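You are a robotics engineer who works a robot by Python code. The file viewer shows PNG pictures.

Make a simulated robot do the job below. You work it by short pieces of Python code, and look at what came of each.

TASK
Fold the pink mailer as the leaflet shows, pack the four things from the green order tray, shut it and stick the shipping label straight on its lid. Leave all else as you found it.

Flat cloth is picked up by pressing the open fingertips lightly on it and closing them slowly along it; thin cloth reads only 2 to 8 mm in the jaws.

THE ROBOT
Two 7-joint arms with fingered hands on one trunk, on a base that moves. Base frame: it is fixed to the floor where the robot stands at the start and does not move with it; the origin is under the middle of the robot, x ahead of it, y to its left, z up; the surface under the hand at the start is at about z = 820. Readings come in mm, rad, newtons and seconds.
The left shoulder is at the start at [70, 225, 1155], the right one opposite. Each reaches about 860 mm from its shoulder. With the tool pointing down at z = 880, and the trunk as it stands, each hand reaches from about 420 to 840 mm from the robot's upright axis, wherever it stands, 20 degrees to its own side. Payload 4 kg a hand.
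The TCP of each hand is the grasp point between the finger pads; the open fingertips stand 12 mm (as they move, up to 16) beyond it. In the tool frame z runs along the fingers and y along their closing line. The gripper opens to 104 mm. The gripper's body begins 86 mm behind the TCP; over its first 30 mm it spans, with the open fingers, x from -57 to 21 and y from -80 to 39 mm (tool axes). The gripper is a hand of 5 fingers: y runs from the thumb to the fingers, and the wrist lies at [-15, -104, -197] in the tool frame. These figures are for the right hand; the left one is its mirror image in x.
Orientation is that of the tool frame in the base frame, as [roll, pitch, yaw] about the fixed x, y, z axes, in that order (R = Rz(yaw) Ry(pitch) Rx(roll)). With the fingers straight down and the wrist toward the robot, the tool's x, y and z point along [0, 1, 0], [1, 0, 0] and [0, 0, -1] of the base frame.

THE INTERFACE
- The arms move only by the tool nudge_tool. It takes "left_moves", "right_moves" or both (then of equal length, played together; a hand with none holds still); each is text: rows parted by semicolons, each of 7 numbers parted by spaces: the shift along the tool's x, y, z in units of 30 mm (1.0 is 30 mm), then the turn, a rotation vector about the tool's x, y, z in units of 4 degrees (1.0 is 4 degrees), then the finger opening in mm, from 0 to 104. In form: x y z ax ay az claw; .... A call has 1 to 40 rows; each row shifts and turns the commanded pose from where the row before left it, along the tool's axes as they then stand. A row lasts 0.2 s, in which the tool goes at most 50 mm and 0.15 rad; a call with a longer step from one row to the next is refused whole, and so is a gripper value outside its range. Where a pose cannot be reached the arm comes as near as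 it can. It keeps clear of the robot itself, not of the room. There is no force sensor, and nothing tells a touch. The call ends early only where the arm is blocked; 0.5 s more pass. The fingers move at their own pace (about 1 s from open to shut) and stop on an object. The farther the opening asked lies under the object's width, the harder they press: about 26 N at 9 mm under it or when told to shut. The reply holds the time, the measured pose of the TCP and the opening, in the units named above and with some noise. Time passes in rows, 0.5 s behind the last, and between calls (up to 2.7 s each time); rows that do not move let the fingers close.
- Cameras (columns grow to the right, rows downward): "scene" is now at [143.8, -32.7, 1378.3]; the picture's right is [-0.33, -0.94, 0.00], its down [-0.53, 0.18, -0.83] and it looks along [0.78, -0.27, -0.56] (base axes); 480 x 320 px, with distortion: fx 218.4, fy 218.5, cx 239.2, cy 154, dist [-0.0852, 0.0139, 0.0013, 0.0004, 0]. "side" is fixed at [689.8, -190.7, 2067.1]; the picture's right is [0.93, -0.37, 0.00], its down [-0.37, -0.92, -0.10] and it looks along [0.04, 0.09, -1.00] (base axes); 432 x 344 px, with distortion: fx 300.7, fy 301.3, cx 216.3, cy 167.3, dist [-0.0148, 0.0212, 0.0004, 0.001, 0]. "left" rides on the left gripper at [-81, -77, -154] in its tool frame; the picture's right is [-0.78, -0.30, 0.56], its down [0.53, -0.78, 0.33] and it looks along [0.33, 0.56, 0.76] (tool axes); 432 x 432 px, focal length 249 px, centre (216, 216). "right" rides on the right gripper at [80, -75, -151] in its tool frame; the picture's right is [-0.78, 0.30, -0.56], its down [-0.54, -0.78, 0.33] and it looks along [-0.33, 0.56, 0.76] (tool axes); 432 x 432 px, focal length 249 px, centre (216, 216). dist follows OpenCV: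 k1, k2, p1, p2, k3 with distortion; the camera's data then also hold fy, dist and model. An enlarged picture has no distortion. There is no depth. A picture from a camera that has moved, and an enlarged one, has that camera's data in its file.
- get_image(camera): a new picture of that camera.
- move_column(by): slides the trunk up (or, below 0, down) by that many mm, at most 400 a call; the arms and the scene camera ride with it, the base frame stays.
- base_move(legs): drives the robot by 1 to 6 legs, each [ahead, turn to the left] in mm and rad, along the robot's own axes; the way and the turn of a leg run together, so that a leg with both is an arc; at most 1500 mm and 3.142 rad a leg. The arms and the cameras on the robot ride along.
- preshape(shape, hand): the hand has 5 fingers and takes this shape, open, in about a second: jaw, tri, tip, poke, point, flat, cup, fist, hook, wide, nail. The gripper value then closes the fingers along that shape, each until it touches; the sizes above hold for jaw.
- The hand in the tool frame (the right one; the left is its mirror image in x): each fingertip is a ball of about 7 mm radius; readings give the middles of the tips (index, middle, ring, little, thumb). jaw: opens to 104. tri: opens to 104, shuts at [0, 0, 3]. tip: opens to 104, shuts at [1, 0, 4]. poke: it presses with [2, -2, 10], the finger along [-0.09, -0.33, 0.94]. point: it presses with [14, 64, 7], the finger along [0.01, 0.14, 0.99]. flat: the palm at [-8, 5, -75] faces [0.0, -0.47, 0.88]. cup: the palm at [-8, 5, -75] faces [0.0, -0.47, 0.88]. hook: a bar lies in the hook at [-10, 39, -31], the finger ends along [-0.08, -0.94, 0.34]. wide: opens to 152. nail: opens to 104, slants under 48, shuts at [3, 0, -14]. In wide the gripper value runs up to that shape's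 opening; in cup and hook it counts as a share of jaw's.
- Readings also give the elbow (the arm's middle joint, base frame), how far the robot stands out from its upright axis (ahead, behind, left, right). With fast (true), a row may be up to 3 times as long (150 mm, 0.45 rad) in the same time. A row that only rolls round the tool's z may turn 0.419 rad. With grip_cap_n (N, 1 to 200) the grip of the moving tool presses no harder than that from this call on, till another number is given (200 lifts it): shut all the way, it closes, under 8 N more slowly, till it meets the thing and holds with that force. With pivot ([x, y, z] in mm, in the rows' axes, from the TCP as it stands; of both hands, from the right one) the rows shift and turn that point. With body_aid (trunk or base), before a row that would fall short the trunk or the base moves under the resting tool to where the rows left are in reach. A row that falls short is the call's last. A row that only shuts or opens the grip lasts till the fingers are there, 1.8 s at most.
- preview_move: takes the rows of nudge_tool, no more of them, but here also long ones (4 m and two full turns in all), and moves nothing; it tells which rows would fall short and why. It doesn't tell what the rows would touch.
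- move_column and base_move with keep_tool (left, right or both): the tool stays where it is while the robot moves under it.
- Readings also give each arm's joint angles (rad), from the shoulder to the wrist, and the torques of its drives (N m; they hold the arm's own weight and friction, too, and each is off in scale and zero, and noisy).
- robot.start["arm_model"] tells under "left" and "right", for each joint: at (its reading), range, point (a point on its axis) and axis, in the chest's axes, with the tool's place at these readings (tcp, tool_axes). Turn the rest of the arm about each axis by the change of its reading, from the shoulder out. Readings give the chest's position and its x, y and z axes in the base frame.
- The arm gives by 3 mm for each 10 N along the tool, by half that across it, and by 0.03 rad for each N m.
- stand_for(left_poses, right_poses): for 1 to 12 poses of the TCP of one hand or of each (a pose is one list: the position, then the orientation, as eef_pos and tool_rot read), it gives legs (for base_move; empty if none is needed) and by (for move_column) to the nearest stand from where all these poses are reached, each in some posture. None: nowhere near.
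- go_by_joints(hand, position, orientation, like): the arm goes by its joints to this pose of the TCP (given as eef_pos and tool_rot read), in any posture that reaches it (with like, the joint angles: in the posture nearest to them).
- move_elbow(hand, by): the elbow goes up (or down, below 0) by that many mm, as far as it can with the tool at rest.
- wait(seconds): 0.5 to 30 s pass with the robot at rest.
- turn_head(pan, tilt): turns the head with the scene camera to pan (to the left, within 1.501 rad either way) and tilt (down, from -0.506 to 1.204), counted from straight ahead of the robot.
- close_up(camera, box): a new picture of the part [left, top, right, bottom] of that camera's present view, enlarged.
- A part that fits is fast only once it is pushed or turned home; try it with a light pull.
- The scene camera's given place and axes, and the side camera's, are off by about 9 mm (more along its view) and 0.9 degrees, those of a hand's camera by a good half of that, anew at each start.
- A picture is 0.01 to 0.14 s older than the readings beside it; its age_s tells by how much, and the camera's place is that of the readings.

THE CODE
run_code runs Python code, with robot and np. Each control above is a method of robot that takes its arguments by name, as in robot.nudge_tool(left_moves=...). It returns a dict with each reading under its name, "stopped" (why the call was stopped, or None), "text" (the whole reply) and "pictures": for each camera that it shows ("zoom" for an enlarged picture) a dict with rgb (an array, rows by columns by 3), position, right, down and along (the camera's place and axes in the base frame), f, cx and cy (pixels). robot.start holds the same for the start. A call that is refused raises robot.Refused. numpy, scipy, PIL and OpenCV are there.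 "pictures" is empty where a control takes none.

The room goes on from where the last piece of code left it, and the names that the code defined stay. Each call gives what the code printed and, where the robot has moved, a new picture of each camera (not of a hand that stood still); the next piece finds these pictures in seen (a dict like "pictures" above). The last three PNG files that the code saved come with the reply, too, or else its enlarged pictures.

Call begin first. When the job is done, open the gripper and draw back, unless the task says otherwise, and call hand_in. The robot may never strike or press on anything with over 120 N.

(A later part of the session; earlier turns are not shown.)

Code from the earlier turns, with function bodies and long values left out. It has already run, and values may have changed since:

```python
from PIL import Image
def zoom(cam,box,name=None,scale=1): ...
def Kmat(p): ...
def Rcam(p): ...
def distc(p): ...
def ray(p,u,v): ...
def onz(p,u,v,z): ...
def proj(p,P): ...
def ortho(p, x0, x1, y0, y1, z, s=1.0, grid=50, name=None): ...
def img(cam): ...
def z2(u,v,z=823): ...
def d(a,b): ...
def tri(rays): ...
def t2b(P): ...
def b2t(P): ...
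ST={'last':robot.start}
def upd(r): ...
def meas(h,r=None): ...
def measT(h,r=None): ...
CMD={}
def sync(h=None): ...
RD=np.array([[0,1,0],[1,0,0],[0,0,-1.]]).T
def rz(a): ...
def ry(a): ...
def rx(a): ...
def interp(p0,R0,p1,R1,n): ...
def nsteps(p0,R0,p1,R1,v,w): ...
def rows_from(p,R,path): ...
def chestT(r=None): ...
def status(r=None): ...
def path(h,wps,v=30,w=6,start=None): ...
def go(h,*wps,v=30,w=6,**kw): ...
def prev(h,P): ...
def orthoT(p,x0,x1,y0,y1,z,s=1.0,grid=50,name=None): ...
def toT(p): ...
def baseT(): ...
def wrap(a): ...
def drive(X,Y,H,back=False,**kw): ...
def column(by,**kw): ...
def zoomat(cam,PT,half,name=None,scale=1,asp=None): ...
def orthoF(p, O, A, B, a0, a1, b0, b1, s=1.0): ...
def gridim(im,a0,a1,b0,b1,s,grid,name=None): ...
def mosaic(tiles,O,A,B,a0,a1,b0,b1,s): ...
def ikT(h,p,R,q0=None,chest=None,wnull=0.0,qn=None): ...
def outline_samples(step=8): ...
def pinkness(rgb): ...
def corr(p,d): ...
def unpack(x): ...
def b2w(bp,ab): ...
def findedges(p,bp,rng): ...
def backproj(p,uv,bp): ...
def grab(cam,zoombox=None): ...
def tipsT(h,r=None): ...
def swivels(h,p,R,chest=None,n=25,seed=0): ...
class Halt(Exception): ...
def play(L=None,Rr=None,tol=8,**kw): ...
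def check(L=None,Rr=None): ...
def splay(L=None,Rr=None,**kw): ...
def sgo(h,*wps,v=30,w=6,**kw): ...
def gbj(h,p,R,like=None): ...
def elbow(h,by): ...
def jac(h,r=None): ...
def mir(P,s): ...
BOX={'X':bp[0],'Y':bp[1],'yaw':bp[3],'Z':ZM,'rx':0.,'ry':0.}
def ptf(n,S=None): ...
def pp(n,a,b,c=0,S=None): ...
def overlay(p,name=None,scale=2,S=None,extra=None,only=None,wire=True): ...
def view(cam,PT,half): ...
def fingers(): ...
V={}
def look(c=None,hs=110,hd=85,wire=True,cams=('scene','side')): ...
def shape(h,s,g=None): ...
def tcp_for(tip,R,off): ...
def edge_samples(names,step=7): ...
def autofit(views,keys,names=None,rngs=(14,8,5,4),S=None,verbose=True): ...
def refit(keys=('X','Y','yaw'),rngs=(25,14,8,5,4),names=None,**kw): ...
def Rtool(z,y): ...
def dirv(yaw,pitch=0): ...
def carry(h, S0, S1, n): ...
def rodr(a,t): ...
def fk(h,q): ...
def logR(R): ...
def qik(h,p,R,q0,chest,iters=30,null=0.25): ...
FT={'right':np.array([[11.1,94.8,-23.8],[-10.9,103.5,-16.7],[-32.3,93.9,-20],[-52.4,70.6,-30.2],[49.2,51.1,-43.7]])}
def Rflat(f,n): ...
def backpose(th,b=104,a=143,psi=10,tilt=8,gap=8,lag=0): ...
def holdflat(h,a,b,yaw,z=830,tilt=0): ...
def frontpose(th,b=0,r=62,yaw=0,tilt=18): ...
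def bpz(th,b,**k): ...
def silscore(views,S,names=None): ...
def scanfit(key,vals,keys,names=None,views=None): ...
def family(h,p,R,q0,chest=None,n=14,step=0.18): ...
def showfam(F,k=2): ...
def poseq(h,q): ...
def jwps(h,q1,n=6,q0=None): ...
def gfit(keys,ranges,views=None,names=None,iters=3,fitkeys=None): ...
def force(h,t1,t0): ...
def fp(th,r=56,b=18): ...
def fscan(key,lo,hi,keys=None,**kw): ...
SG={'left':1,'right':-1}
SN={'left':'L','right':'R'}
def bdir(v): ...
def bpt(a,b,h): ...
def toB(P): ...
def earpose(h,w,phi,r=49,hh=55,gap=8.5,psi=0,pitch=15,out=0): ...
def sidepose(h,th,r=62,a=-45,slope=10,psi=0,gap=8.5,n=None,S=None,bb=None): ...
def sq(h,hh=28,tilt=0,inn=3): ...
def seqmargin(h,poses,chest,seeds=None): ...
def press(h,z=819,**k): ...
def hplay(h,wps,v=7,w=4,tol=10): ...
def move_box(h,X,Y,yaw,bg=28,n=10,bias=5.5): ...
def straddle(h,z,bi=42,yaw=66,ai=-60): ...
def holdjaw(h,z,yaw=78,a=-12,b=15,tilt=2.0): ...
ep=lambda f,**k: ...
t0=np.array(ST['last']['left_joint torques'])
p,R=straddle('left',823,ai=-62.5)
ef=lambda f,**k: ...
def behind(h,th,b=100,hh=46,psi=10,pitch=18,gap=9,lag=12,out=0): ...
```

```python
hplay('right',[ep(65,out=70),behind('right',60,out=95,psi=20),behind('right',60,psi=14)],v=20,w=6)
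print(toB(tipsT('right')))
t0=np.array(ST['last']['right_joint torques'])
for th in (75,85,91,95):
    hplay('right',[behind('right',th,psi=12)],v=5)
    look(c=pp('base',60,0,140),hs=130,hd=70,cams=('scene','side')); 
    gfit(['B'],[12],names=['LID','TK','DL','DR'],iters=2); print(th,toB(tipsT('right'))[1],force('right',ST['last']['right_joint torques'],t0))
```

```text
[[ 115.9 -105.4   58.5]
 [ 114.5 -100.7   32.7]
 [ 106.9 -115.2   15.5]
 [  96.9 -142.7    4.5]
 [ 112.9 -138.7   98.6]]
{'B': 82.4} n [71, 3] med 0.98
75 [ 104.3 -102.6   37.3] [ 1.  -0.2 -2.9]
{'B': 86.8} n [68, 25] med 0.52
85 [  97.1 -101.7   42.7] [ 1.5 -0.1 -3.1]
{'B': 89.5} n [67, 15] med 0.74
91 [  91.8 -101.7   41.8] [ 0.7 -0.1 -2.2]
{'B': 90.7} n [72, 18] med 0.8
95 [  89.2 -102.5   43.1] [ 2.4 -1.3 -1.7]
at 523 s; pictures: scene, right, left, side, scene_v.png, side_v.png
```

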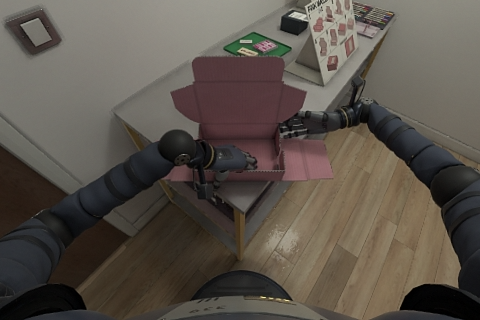

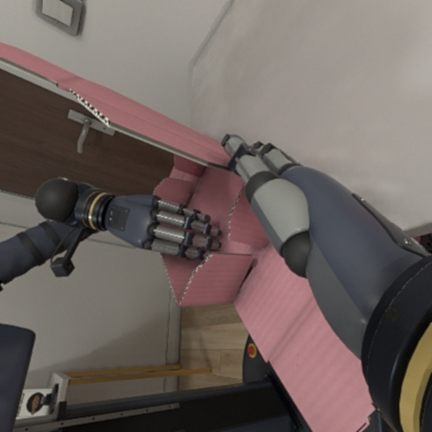

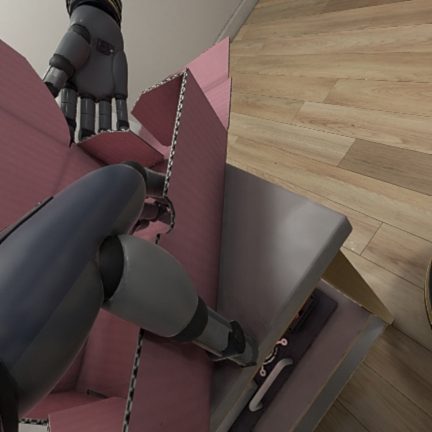

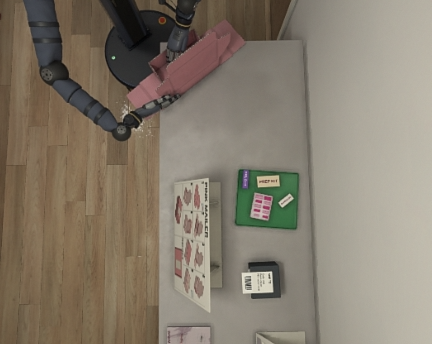

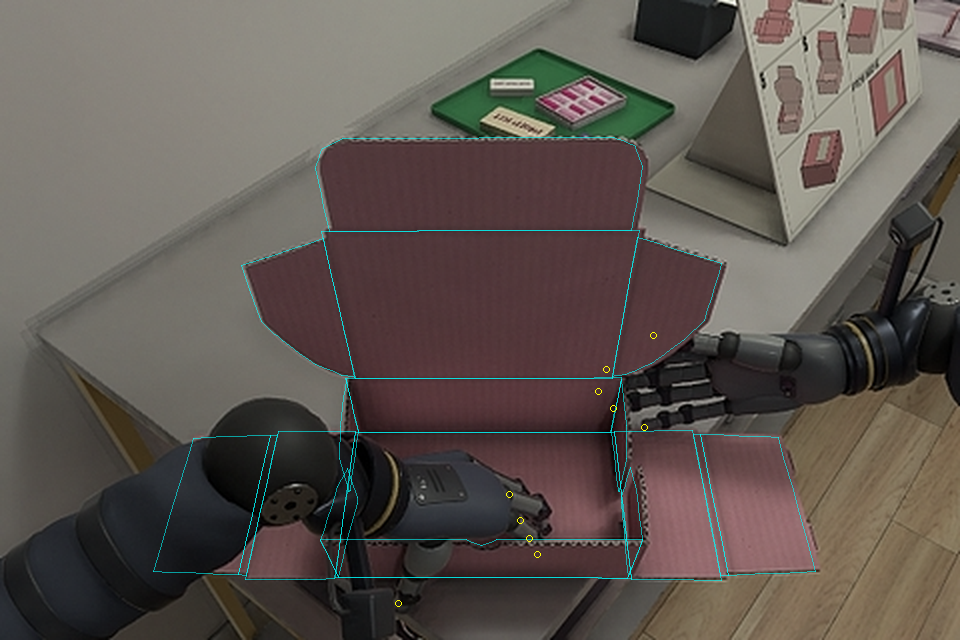

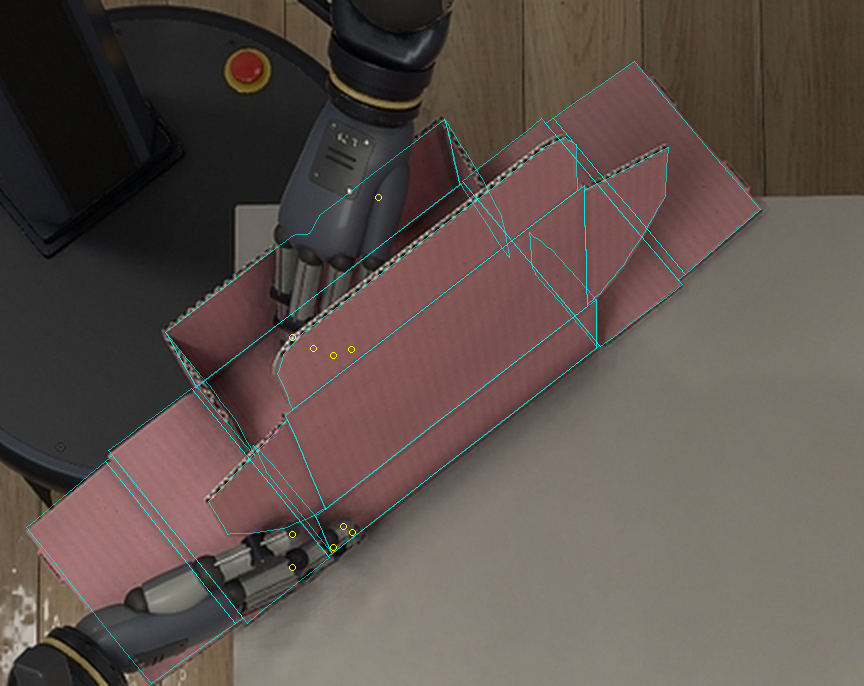

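```python
robot.wait(seconds=30)
hplay('right',[behind('right',th,psi=12,hh=50) for th in (88,82,76,70,66)],v=3)
look(c=pp('base',60,0,140),hs=130,hd=70); gfit(['B'],[12],names=['LID','TK','DL','DR'],iters=2)
robot.wait(seconds=10)
look(c=pp('base',60,0,140),hs=130,hd=70); gfit(['B'],[3],names=['LID','TK','DL','DR'],iters=1)
```

```text
{'B': 86.8} n [57, 9] med 0.79
{'B': 86.5} n [62, 8] med 0.91
at 567 s; pictures: scene, right, left, side, scene_v.png, side_v.png
```

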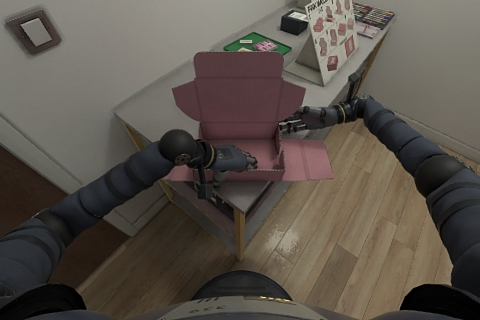

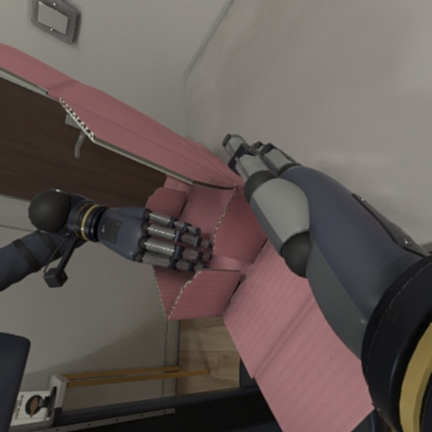

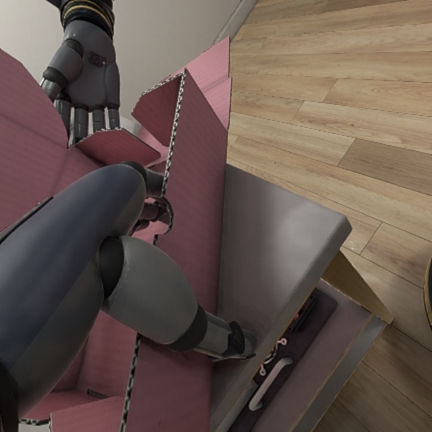

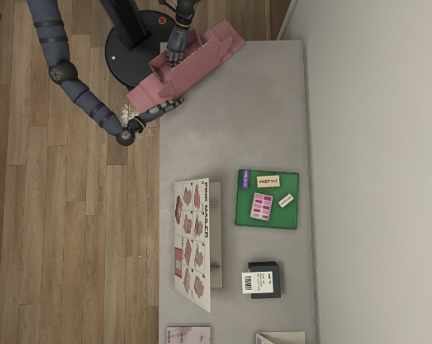

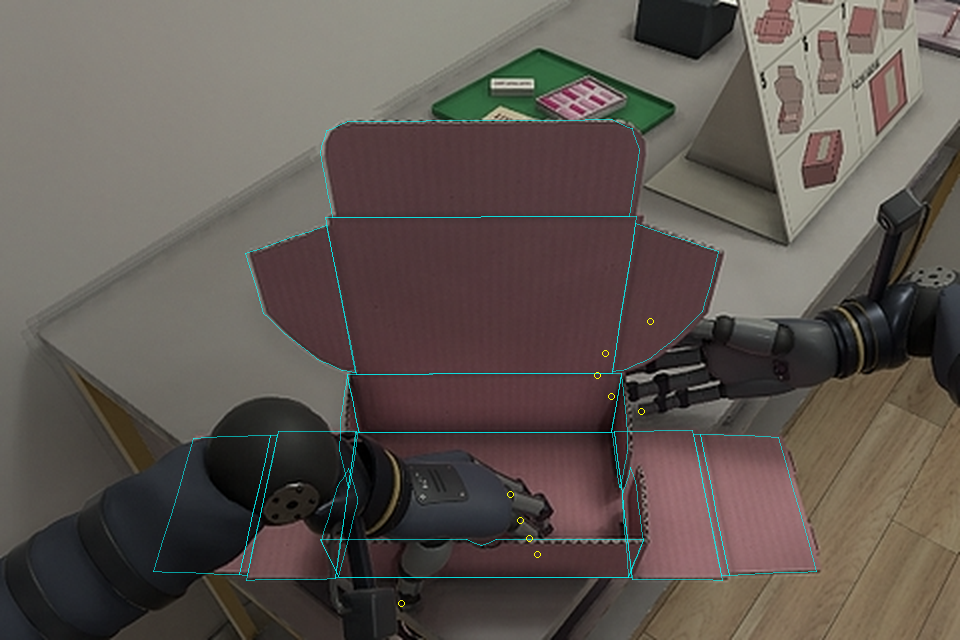

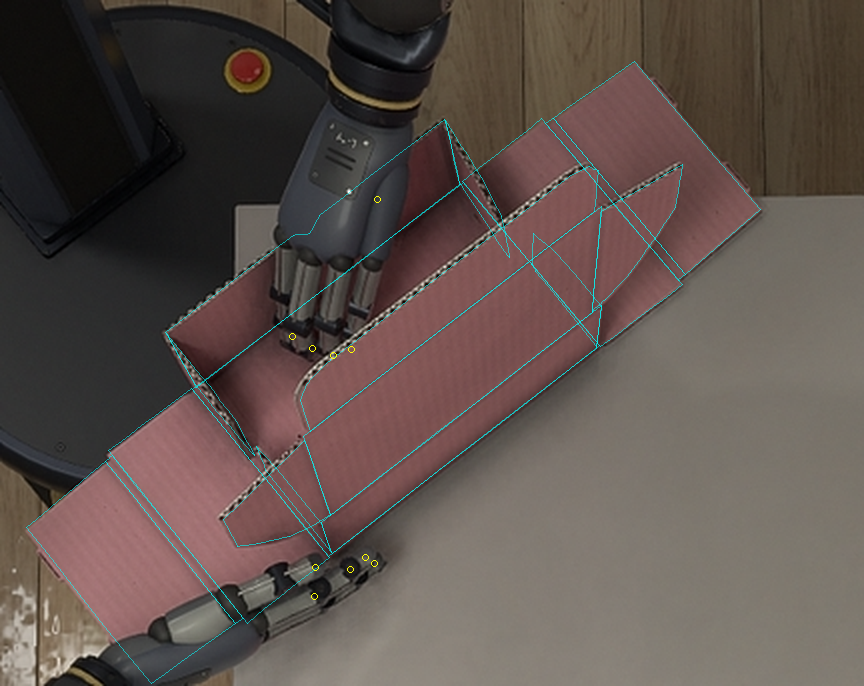

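```python
BOX['EFR']=86
hplay('right',[behind('right',64,out=95,psi=20,hh=55),earpose('right','B',40,psi=20,out=150,hh=70)],v=20,w=6)
p,R,_=CMD['left']; sgo('left',(p+[0,0,25],R,None,6),(p+[0,0,110],R,None,15),tol=20)
p,R=holdjaw('left',833,b=45)
sgo('left',(p+[0,0,105],R,70),(p+[0,0,15],R),v=15)
def innerpose(h,th,beta,r=48,a=-8,slope=8,psi=5,gap=8.5,out=0,dz=0):
    s=SG[h]; n=SN[h]; S=dict(BOX); S['S'+n]=th; S['P'+n]=beta/2; S['I'+n]=beta/2
    tip=pp('I'+n,a,s*(200.5+r),-gap,S)+bdir([0,s*out,dz]); R=rz(BOX['yaw']-s*(90-psi))@ry(slope-28)@RD
    return tcp_for(tip,R,FT[h][1]),R
hplay('right',[innerpose('right',0,0,out=70,dz=50,psi=12),innerpose('right',0,0,out=55,dz=-18,psi=12),innerpose('right',0,0,dz=-18,psi=12)],v=20,w=7)
status(); print(toB(tipsT('right')),toB(tipsT('left')))
look(c=pp('base',0,-60,40),hs=140,hd=80); autofit([V['scene'],V['side']],['X','Y','yaw'],rngs=(5,4))
```

```text
t 582.5 stopped: None
L [132.5 -76.3 846.9] err [-2.1 -0.6 -1.1] [0.3 0.2 0.3] open 70.9 jaw q [ 0.75  0.52 -0.87  1.77  1.18 -1.31 -0.46] elb [262. 285. 971.]
R [-181.9 -289.8  743.1] err [-0.5 -0.3 -1.8] [-0.   0.2 -0.2] open 96.0 flat q [ 0.41  1.04 -0.77  1.27  2.26 -1.11 -1.76] elb [-504. -159. 1022.]
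chest [-206.3  275.  1179.3] hd -51.8
[[ -32.5 -254.5  -23.2]
 [  -7.1 -247.7  -24.5]
 [  10.8 -262.7  -28.7]
 [  28.2 -290.5  -20.8]
 [ -69.1 -290.7  -15.4]] [[ -9.8   0.4  18.9]
 [  6.8   4.2  17.6]
 [ 23.2   6.1  22.6]
 [ 39.1   8.6  35.5]
 [-21.5  85.   22.9]]
{'X': 106.6, 'Y': -113.7, 'yaw': -52.2} n [194, 212] med 0.41
at 583 s; pictures: scene, right, left, side, scene_v.png, side_v.png
```

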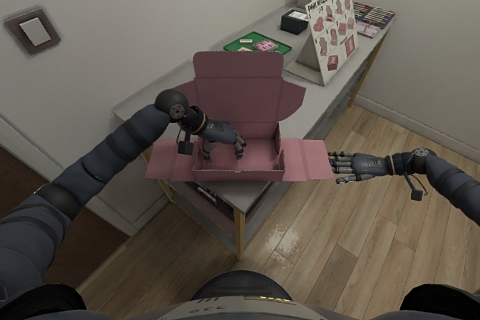

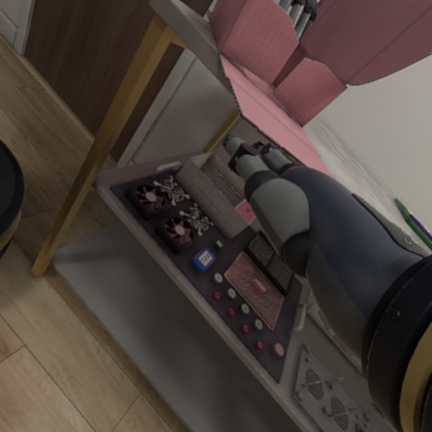

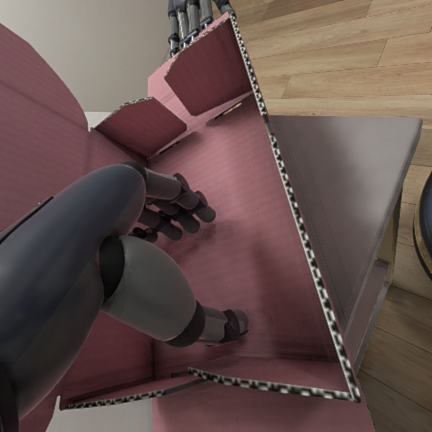

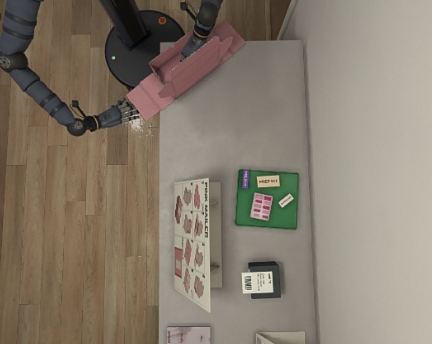

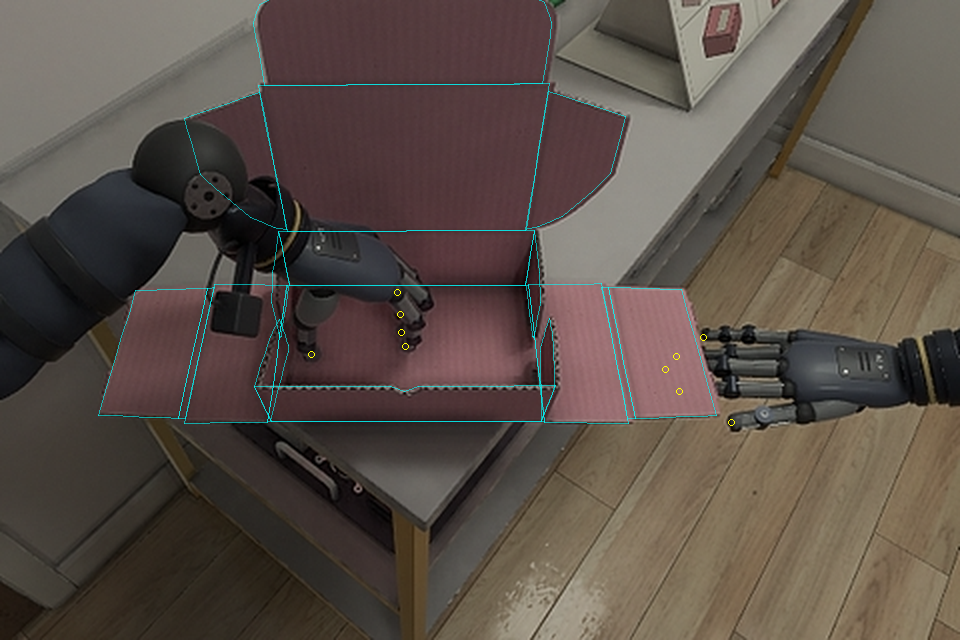

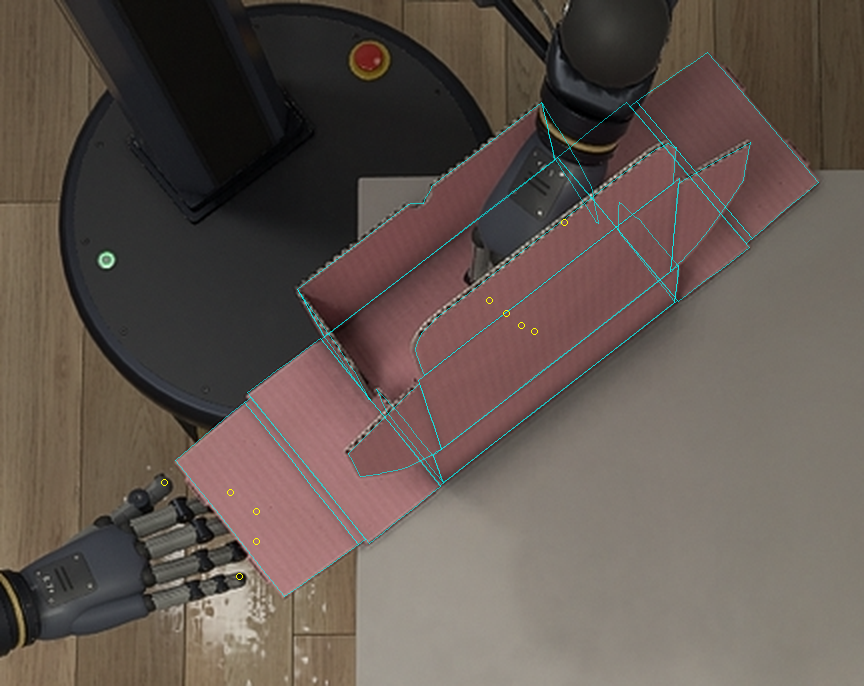

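```python
press('left',820,b=45,tilt=0.5)
ip=lambda th,be,**k: innerpose('right',th,be,slope=8+0.33*(th+be) if th+be<115 else 46+(th+be-115)*0.17,psi=8,**k)
hplay('right',[ip(0,0)]+[ip(t,min(20,t)) for t in range(5,56,10)],v=8)
BOX.update(SR=55,PR=10,IR=10)
look(c=pp('base',0,-120,60),hs=100,hd=60); print(toB(tipsT('right')))
```

```text
hold [-1.   5.4 31.3] [ 7.   8.2 11.5 24.6  7.9]
[[ -32.  -191.5  118.2]
 [  -7.4 -184.6  112.1]
 [  11.4 -199.1  112.9]
 [  31.4 -220.3  129.9]
 [ -65.2 -223.   143.2]]
at 590 s; pictures: scene, right, left, side, scene_v.png, side_v.png
```

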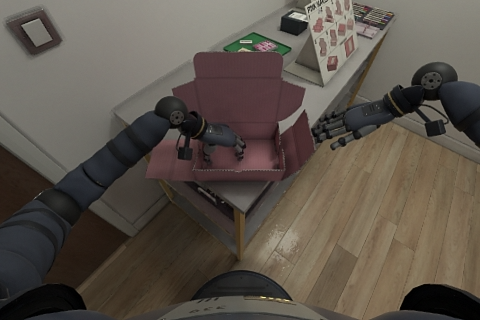

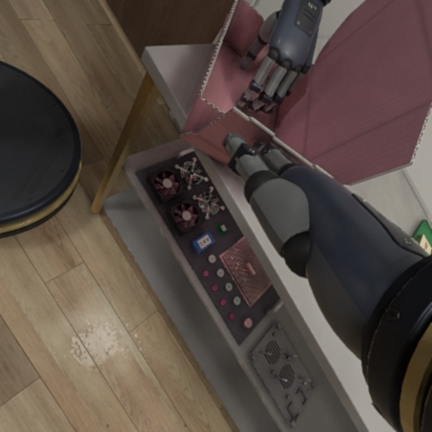

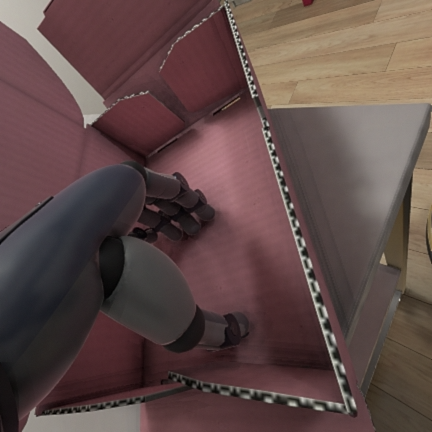

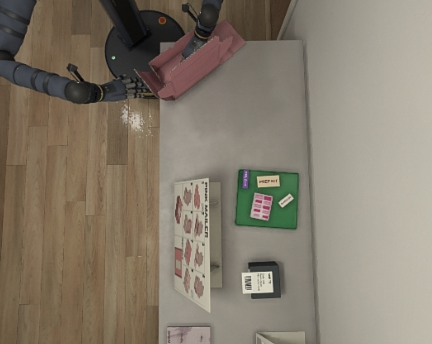

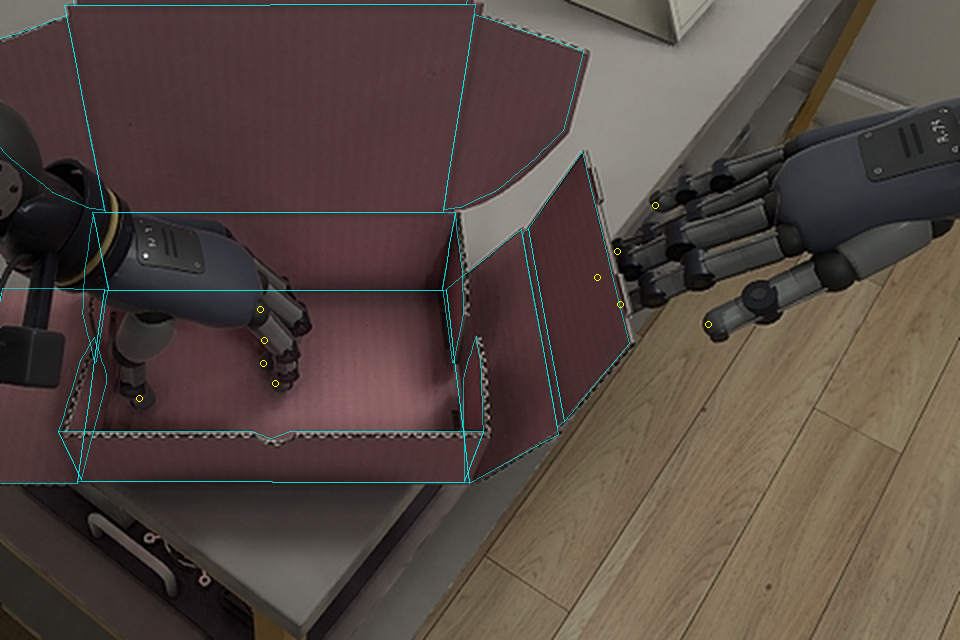

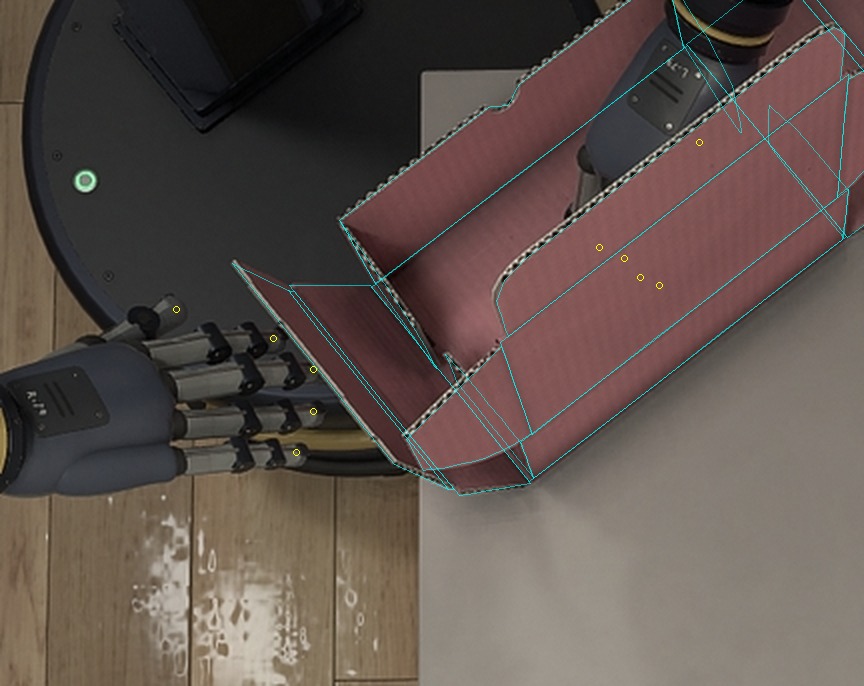

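```python
hplay('right',[ip(65,22),ip(75,24),ip(85,26),ip(90,32),ip(90,45),ip(90,60)],v=8)
BOX.update(SR=90,PR=30,IR=30)
look(c=pp('base',0,-100,60),hs=70,hd=45); print(toB(tipsT('right')))
V['left']=grab('left'); overlay(V['left'],'l.png',wire=False)
```

```text
[[ -29.4  -81.5  122.2]
 [  -5.5  -79.4  111. ]
 [  13.7  -90.8  117.7]
 [  34.5 -105.6  139.8]
 [ -61.3 -102.8  157.5]]
at 595 s; pictures: scene, right, side, scene_v.png, side_v.png, l.png
```

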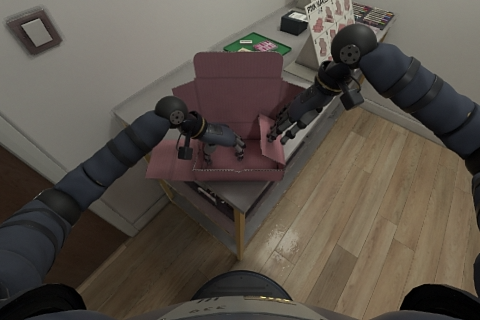

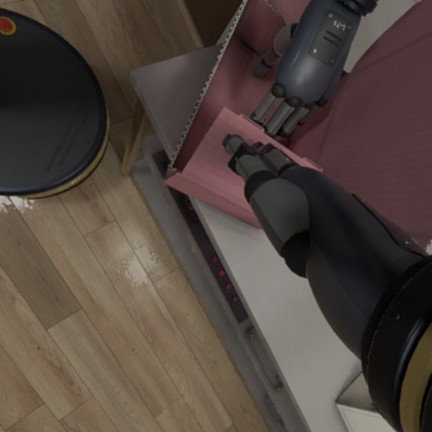

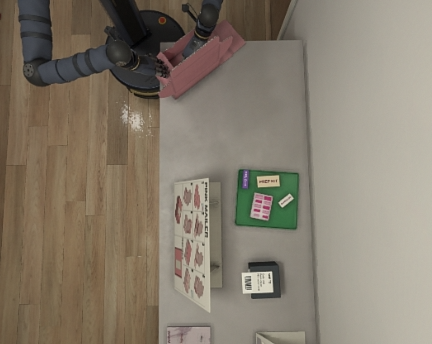

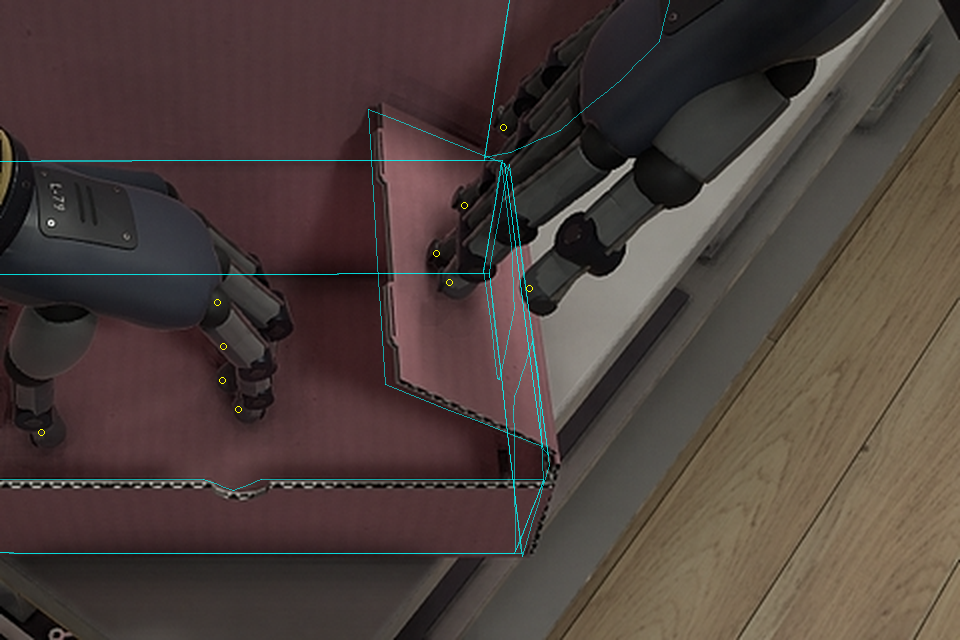

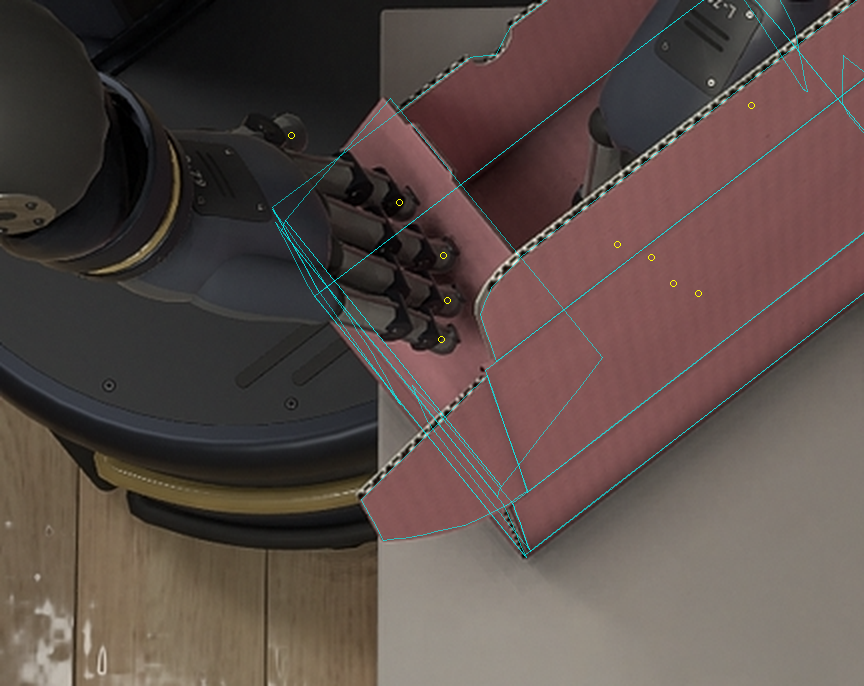

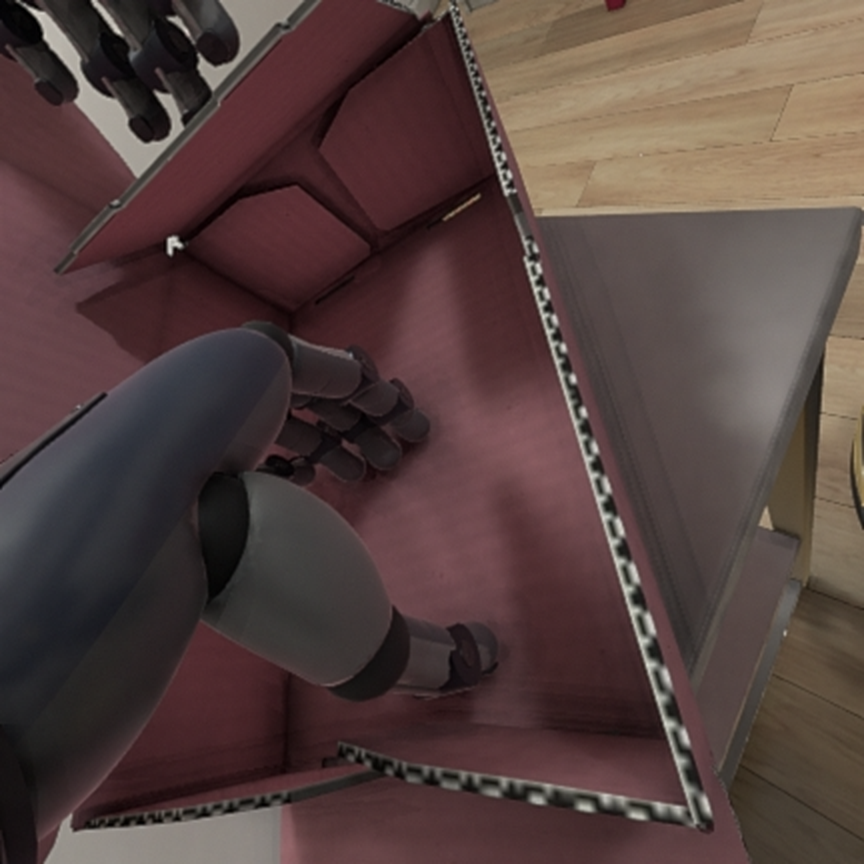

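```python
for be in (85,105):
    hplay('right',[ip(90,b_) for b_ in (be-15,be-7,be)],v=6)
    print(be,toB(tipsT('right'))[1],measT('right')[0]-CMD['right'][0],ST['last']['right_joint torques'])
BOX.update(SR=90,PR=52,IR=52)
look(c=pp('base',0,-100,60),hs=70,hd=45,cams=('scene',)); Image.open('scene_v.png').save('a.png')
hplay('right',[ip(90,b_) for b_ in (112,120,128,135)],v=6)
print(toB(tipsT('right'))[1],measT('right')[0]-CMD['right'][0],ST['last']['right_joint torques'])
BOX.update(SR=90,PR=67,IR=67)
look(c=pp('base',0,-100,60),hs=70,hd=45,cams=('scene',))
V['left']=grab('left'); overlay(V['left'],'l.png',wire=False)
```

```text
85 [ -3.8 -61.8  94.6] [ 1.3 -0.2  0.5] [13.6, 1.62, 6.5, 2.3, 0.2, -0.04, -0.06]
105 [ -6.6 -65.2  75.4] [-0.2 -0.6 -0.2] [14.11, 0.65, 6.0, 2.08, 0.23, -0.33, -0.09]
[ -8.5 -69.1  50.4] [0.8 1.3 0.3] [13.81, 2.04, 6.16, 2.24, 0.07, -0.49, -0.1]
at 599 s; pictures: scene, right, left, side, a.png, scene_v.png, l.png
```

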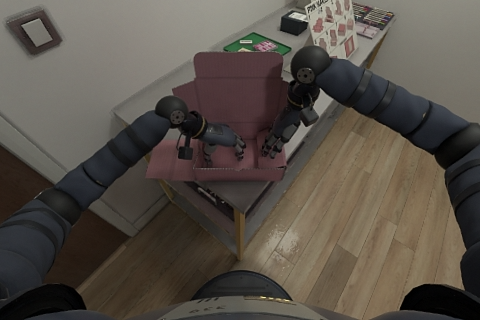

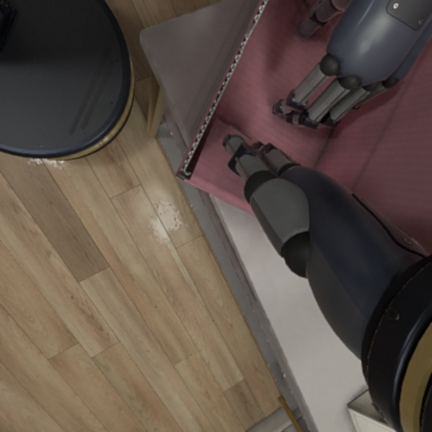

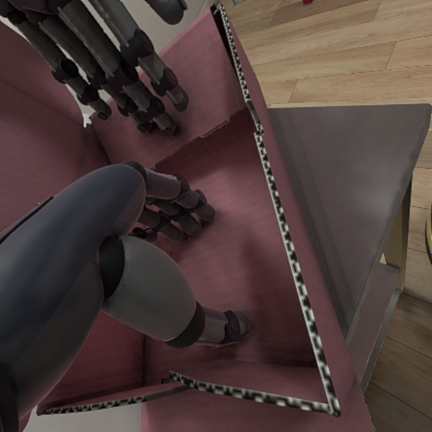

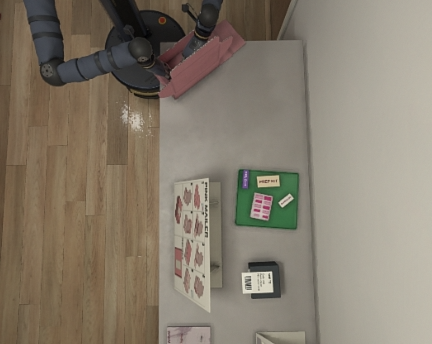

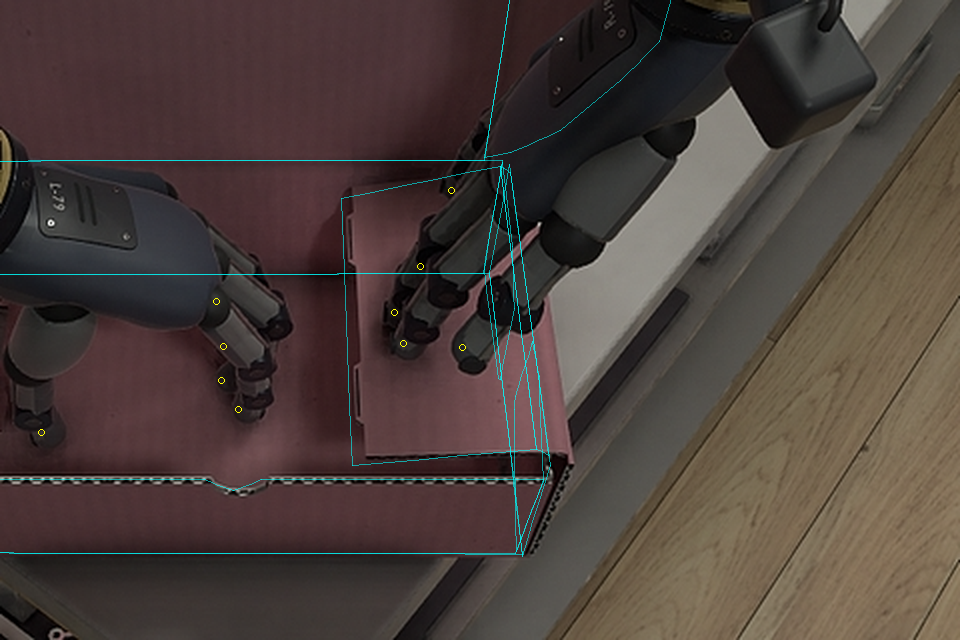

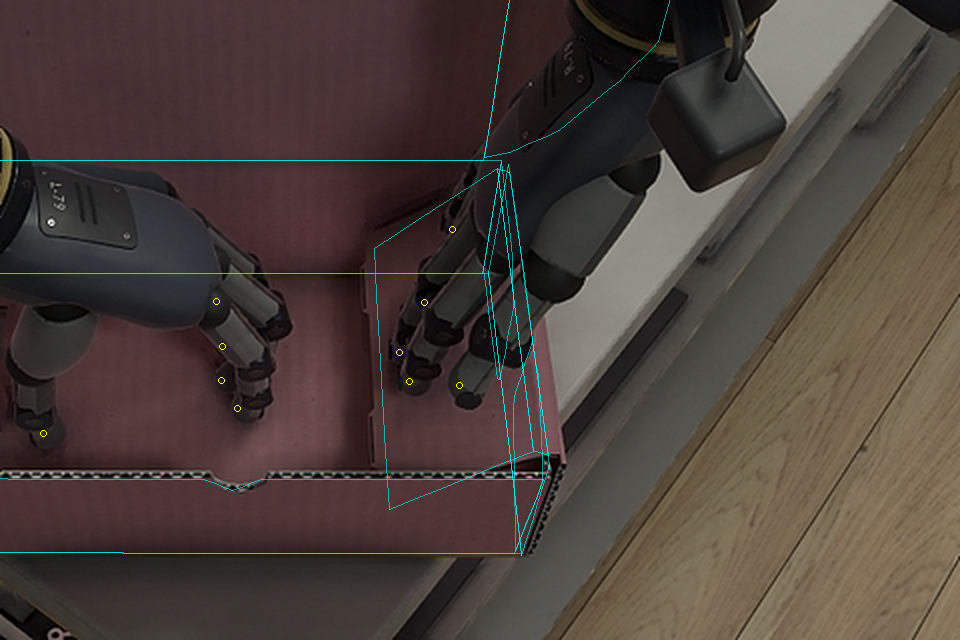

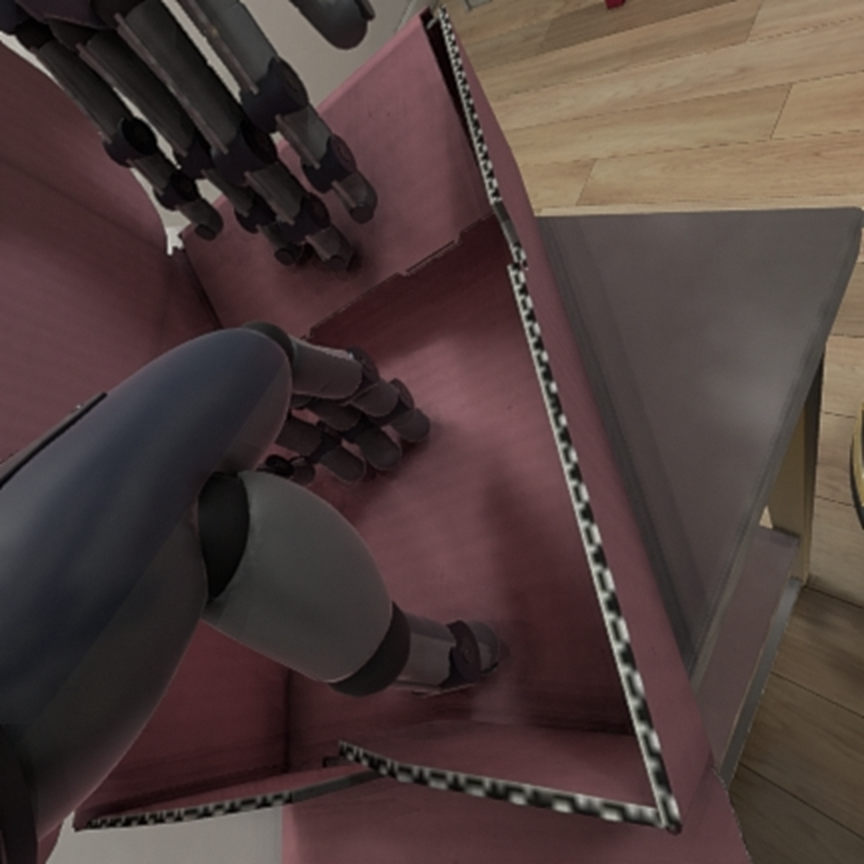

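```python
ip2=lambda be,sl,r=48: innerpose('right',90,be,slope=sl,psi=8,r=r)
hplay('right',[ip2(142,68),ip2(150,72),ip2(157,75)],v=5,w=3)
print(toB(tipsT('right')))
BOX.update(SR=90,PR=75,IR=75)
look(c=pp('base',0,-100,60),hs=70,hd=45,cams=('scene',)); Image.open('scene_v.png').save('a.png')
robot.wait(seconds=6)
hplay('right',[ip2(145,70),ip2(130,65),ip(90,110),ip(85,90),ip(75,80),ip(65,70),ip(60,55),ip(55,45,out=40,dz=20)],v=9)
BOX.update(SR=65,PR=45,IR=45)
look(c=pp('base',0,-100,60),hs=70,hd=45)
```

```text
[[-30.6 -82.   46.4]
 [ -6.9 -81.5  34.7]
 [ 14.  -86.9  44.5]
 [ 34.6 -98.1  68.1]
 [-60.  -87.9  89. ]]
at 613 s; pictures: scene, right, side, a.png, scene_v.png, side_v.png
```

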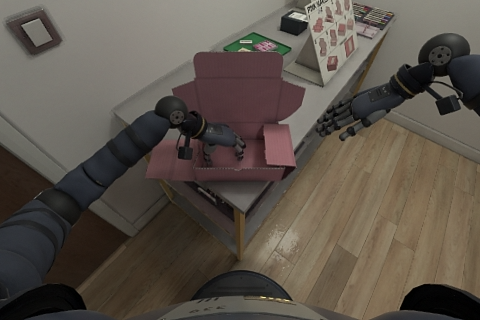

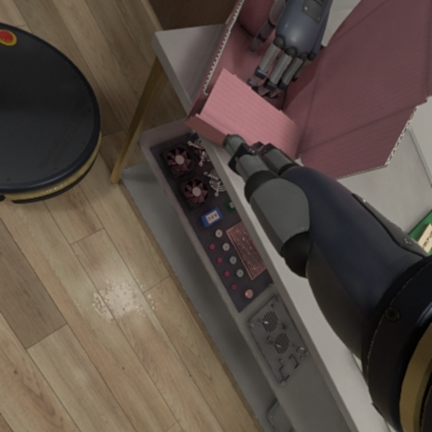

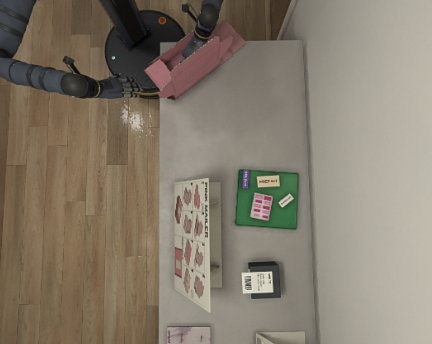

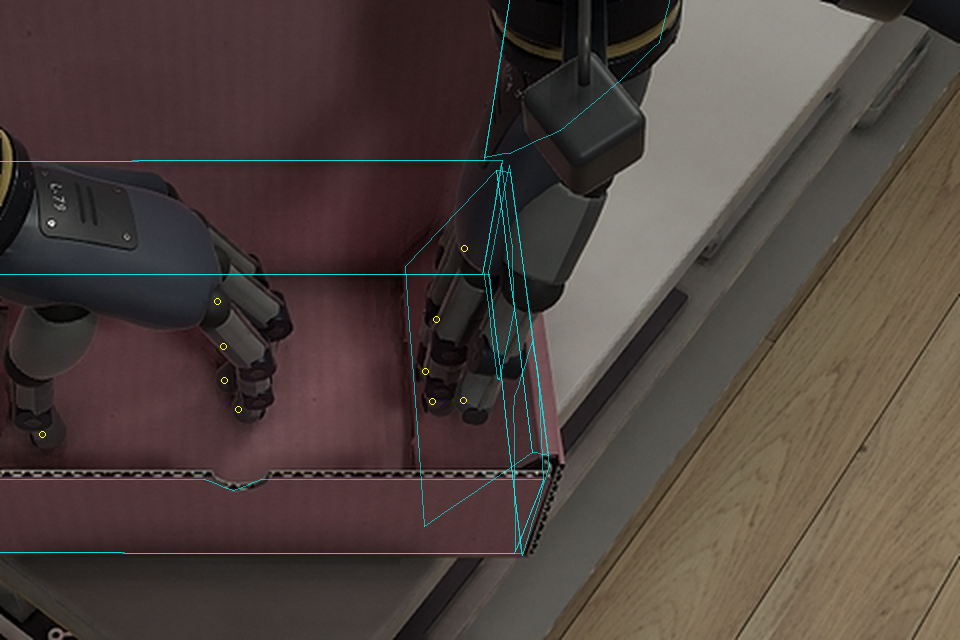

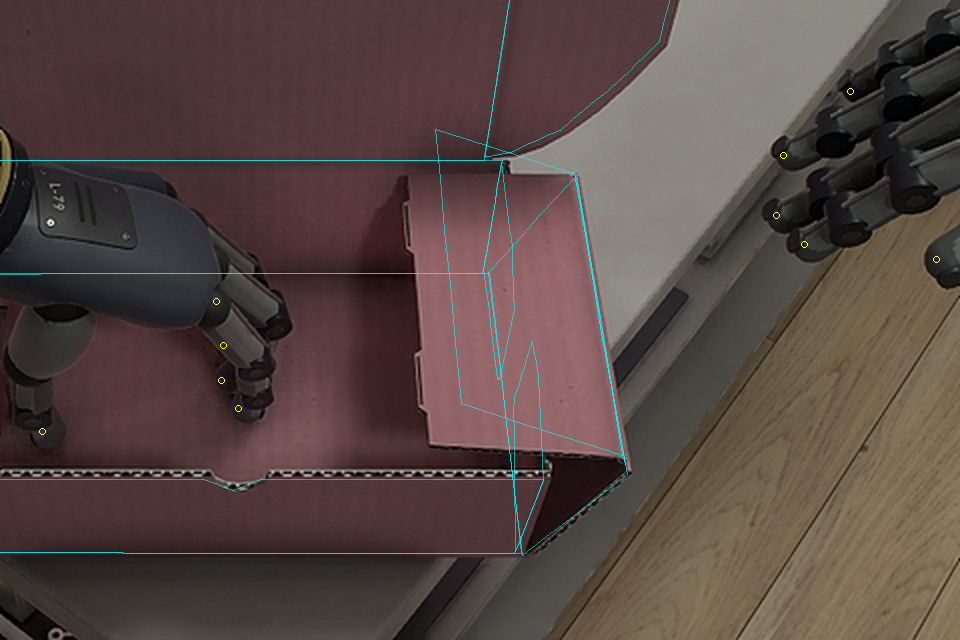

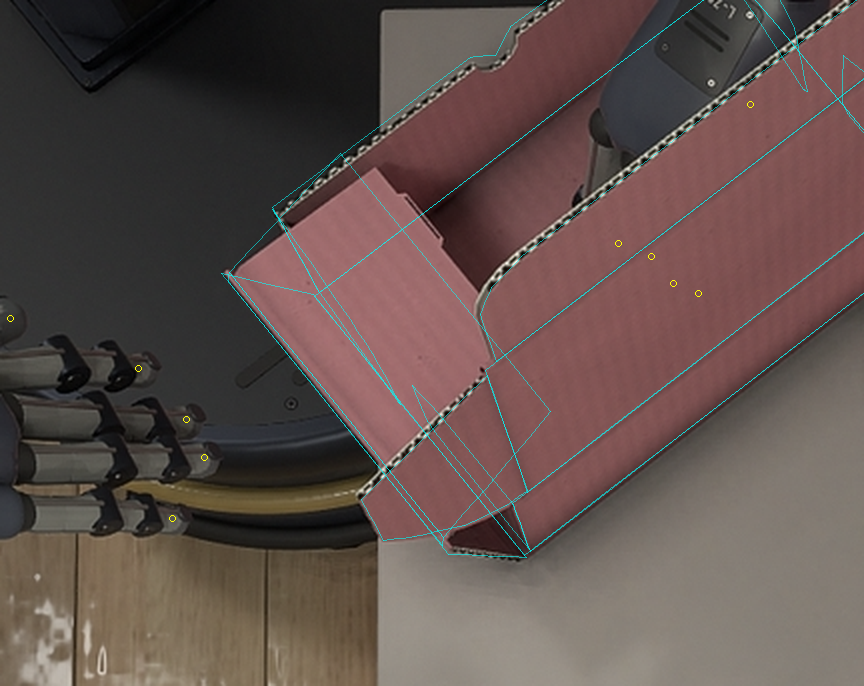

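```python
shape('right','jaw'); sync('right')
def jawpose(h,T,Fg,a=-8,yawoff=0):
    # T, Fg: (|b|, height) of thumb and finger tip centres
    s=SG[h]; T=np.array(T,float); Fg=np.array(Fg,float); dv=Fg-T; L=np.linalg.norm(dv)
    tilt=np.degrees(np.arctan2(dv[1],-dv[0])); R=rz(BOX['yaw']-s*(90-yawoff))@ry(-tilt)@RD
    m=(T+Fg)/2; return bpt(a,s*m[0],m[1])-R[:,2]*3.5,R,float(np.clip(L-14,0,104))
def Fg(be,r=48):
    b=np.radians(be); return (114.5-r*np.sin(b)+10.5*np.cos(b),74.5+r*np.cos(b)+10.5*np.sin(b))
pre=jawpose('right',(170,50),(96,98))
hplay('right',[(pre[0]+bdir([0,-35,55]),pre[1],pre[2]),pre],v=20,w=7)
print(toB(tipsT('right')),ST['last']['right_opening'])
look(c=pp('base',0,-100,60),hs=70,hd=45,cams=('scene',),wire=False); Image.open('scene_v.png').save('a.png')
seq=[jawpose('right',(156,47),(90,88)),jawpose('right',(143,50),(78,78)),jawpose('right',(131.5,50),Fg(115))]
print([round(s[2],1) for s in seq])
P=path('right',seq,v=6,w=3); splay(None,P,grip_cap_n=26)
print(toB(tipsT('right')),ST['last']['right_opening'])
look(c=pp('base',0,-100,60),hs=70,hd=45,cams=('scene',),wire=False)
V['left']=grab('left'); overlay(V['left'],'l.png',wire=False)
```

```text
[[ -14.2  -95.4   97.1]
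 [   2.9  -94.7   97.1]
 [  19.   -96.6  100.2]
 [  35.1 -103.4  112.4]
 [  -8.7 -170.    49.1]] 74.0
[63.7, 56.8, 52.4]
[[ -12.4  -68.8   62.5]
 [   4.5  -65.3   63.7]
 [  20.6  -68.4   66.1]
 [  36.9  -68.    78. ]
 [  -7.3 -128.2   50.2]] 48.1
at 619 s; pictures: scene, right, left, side, a.png, scene_v.png, l.png
```

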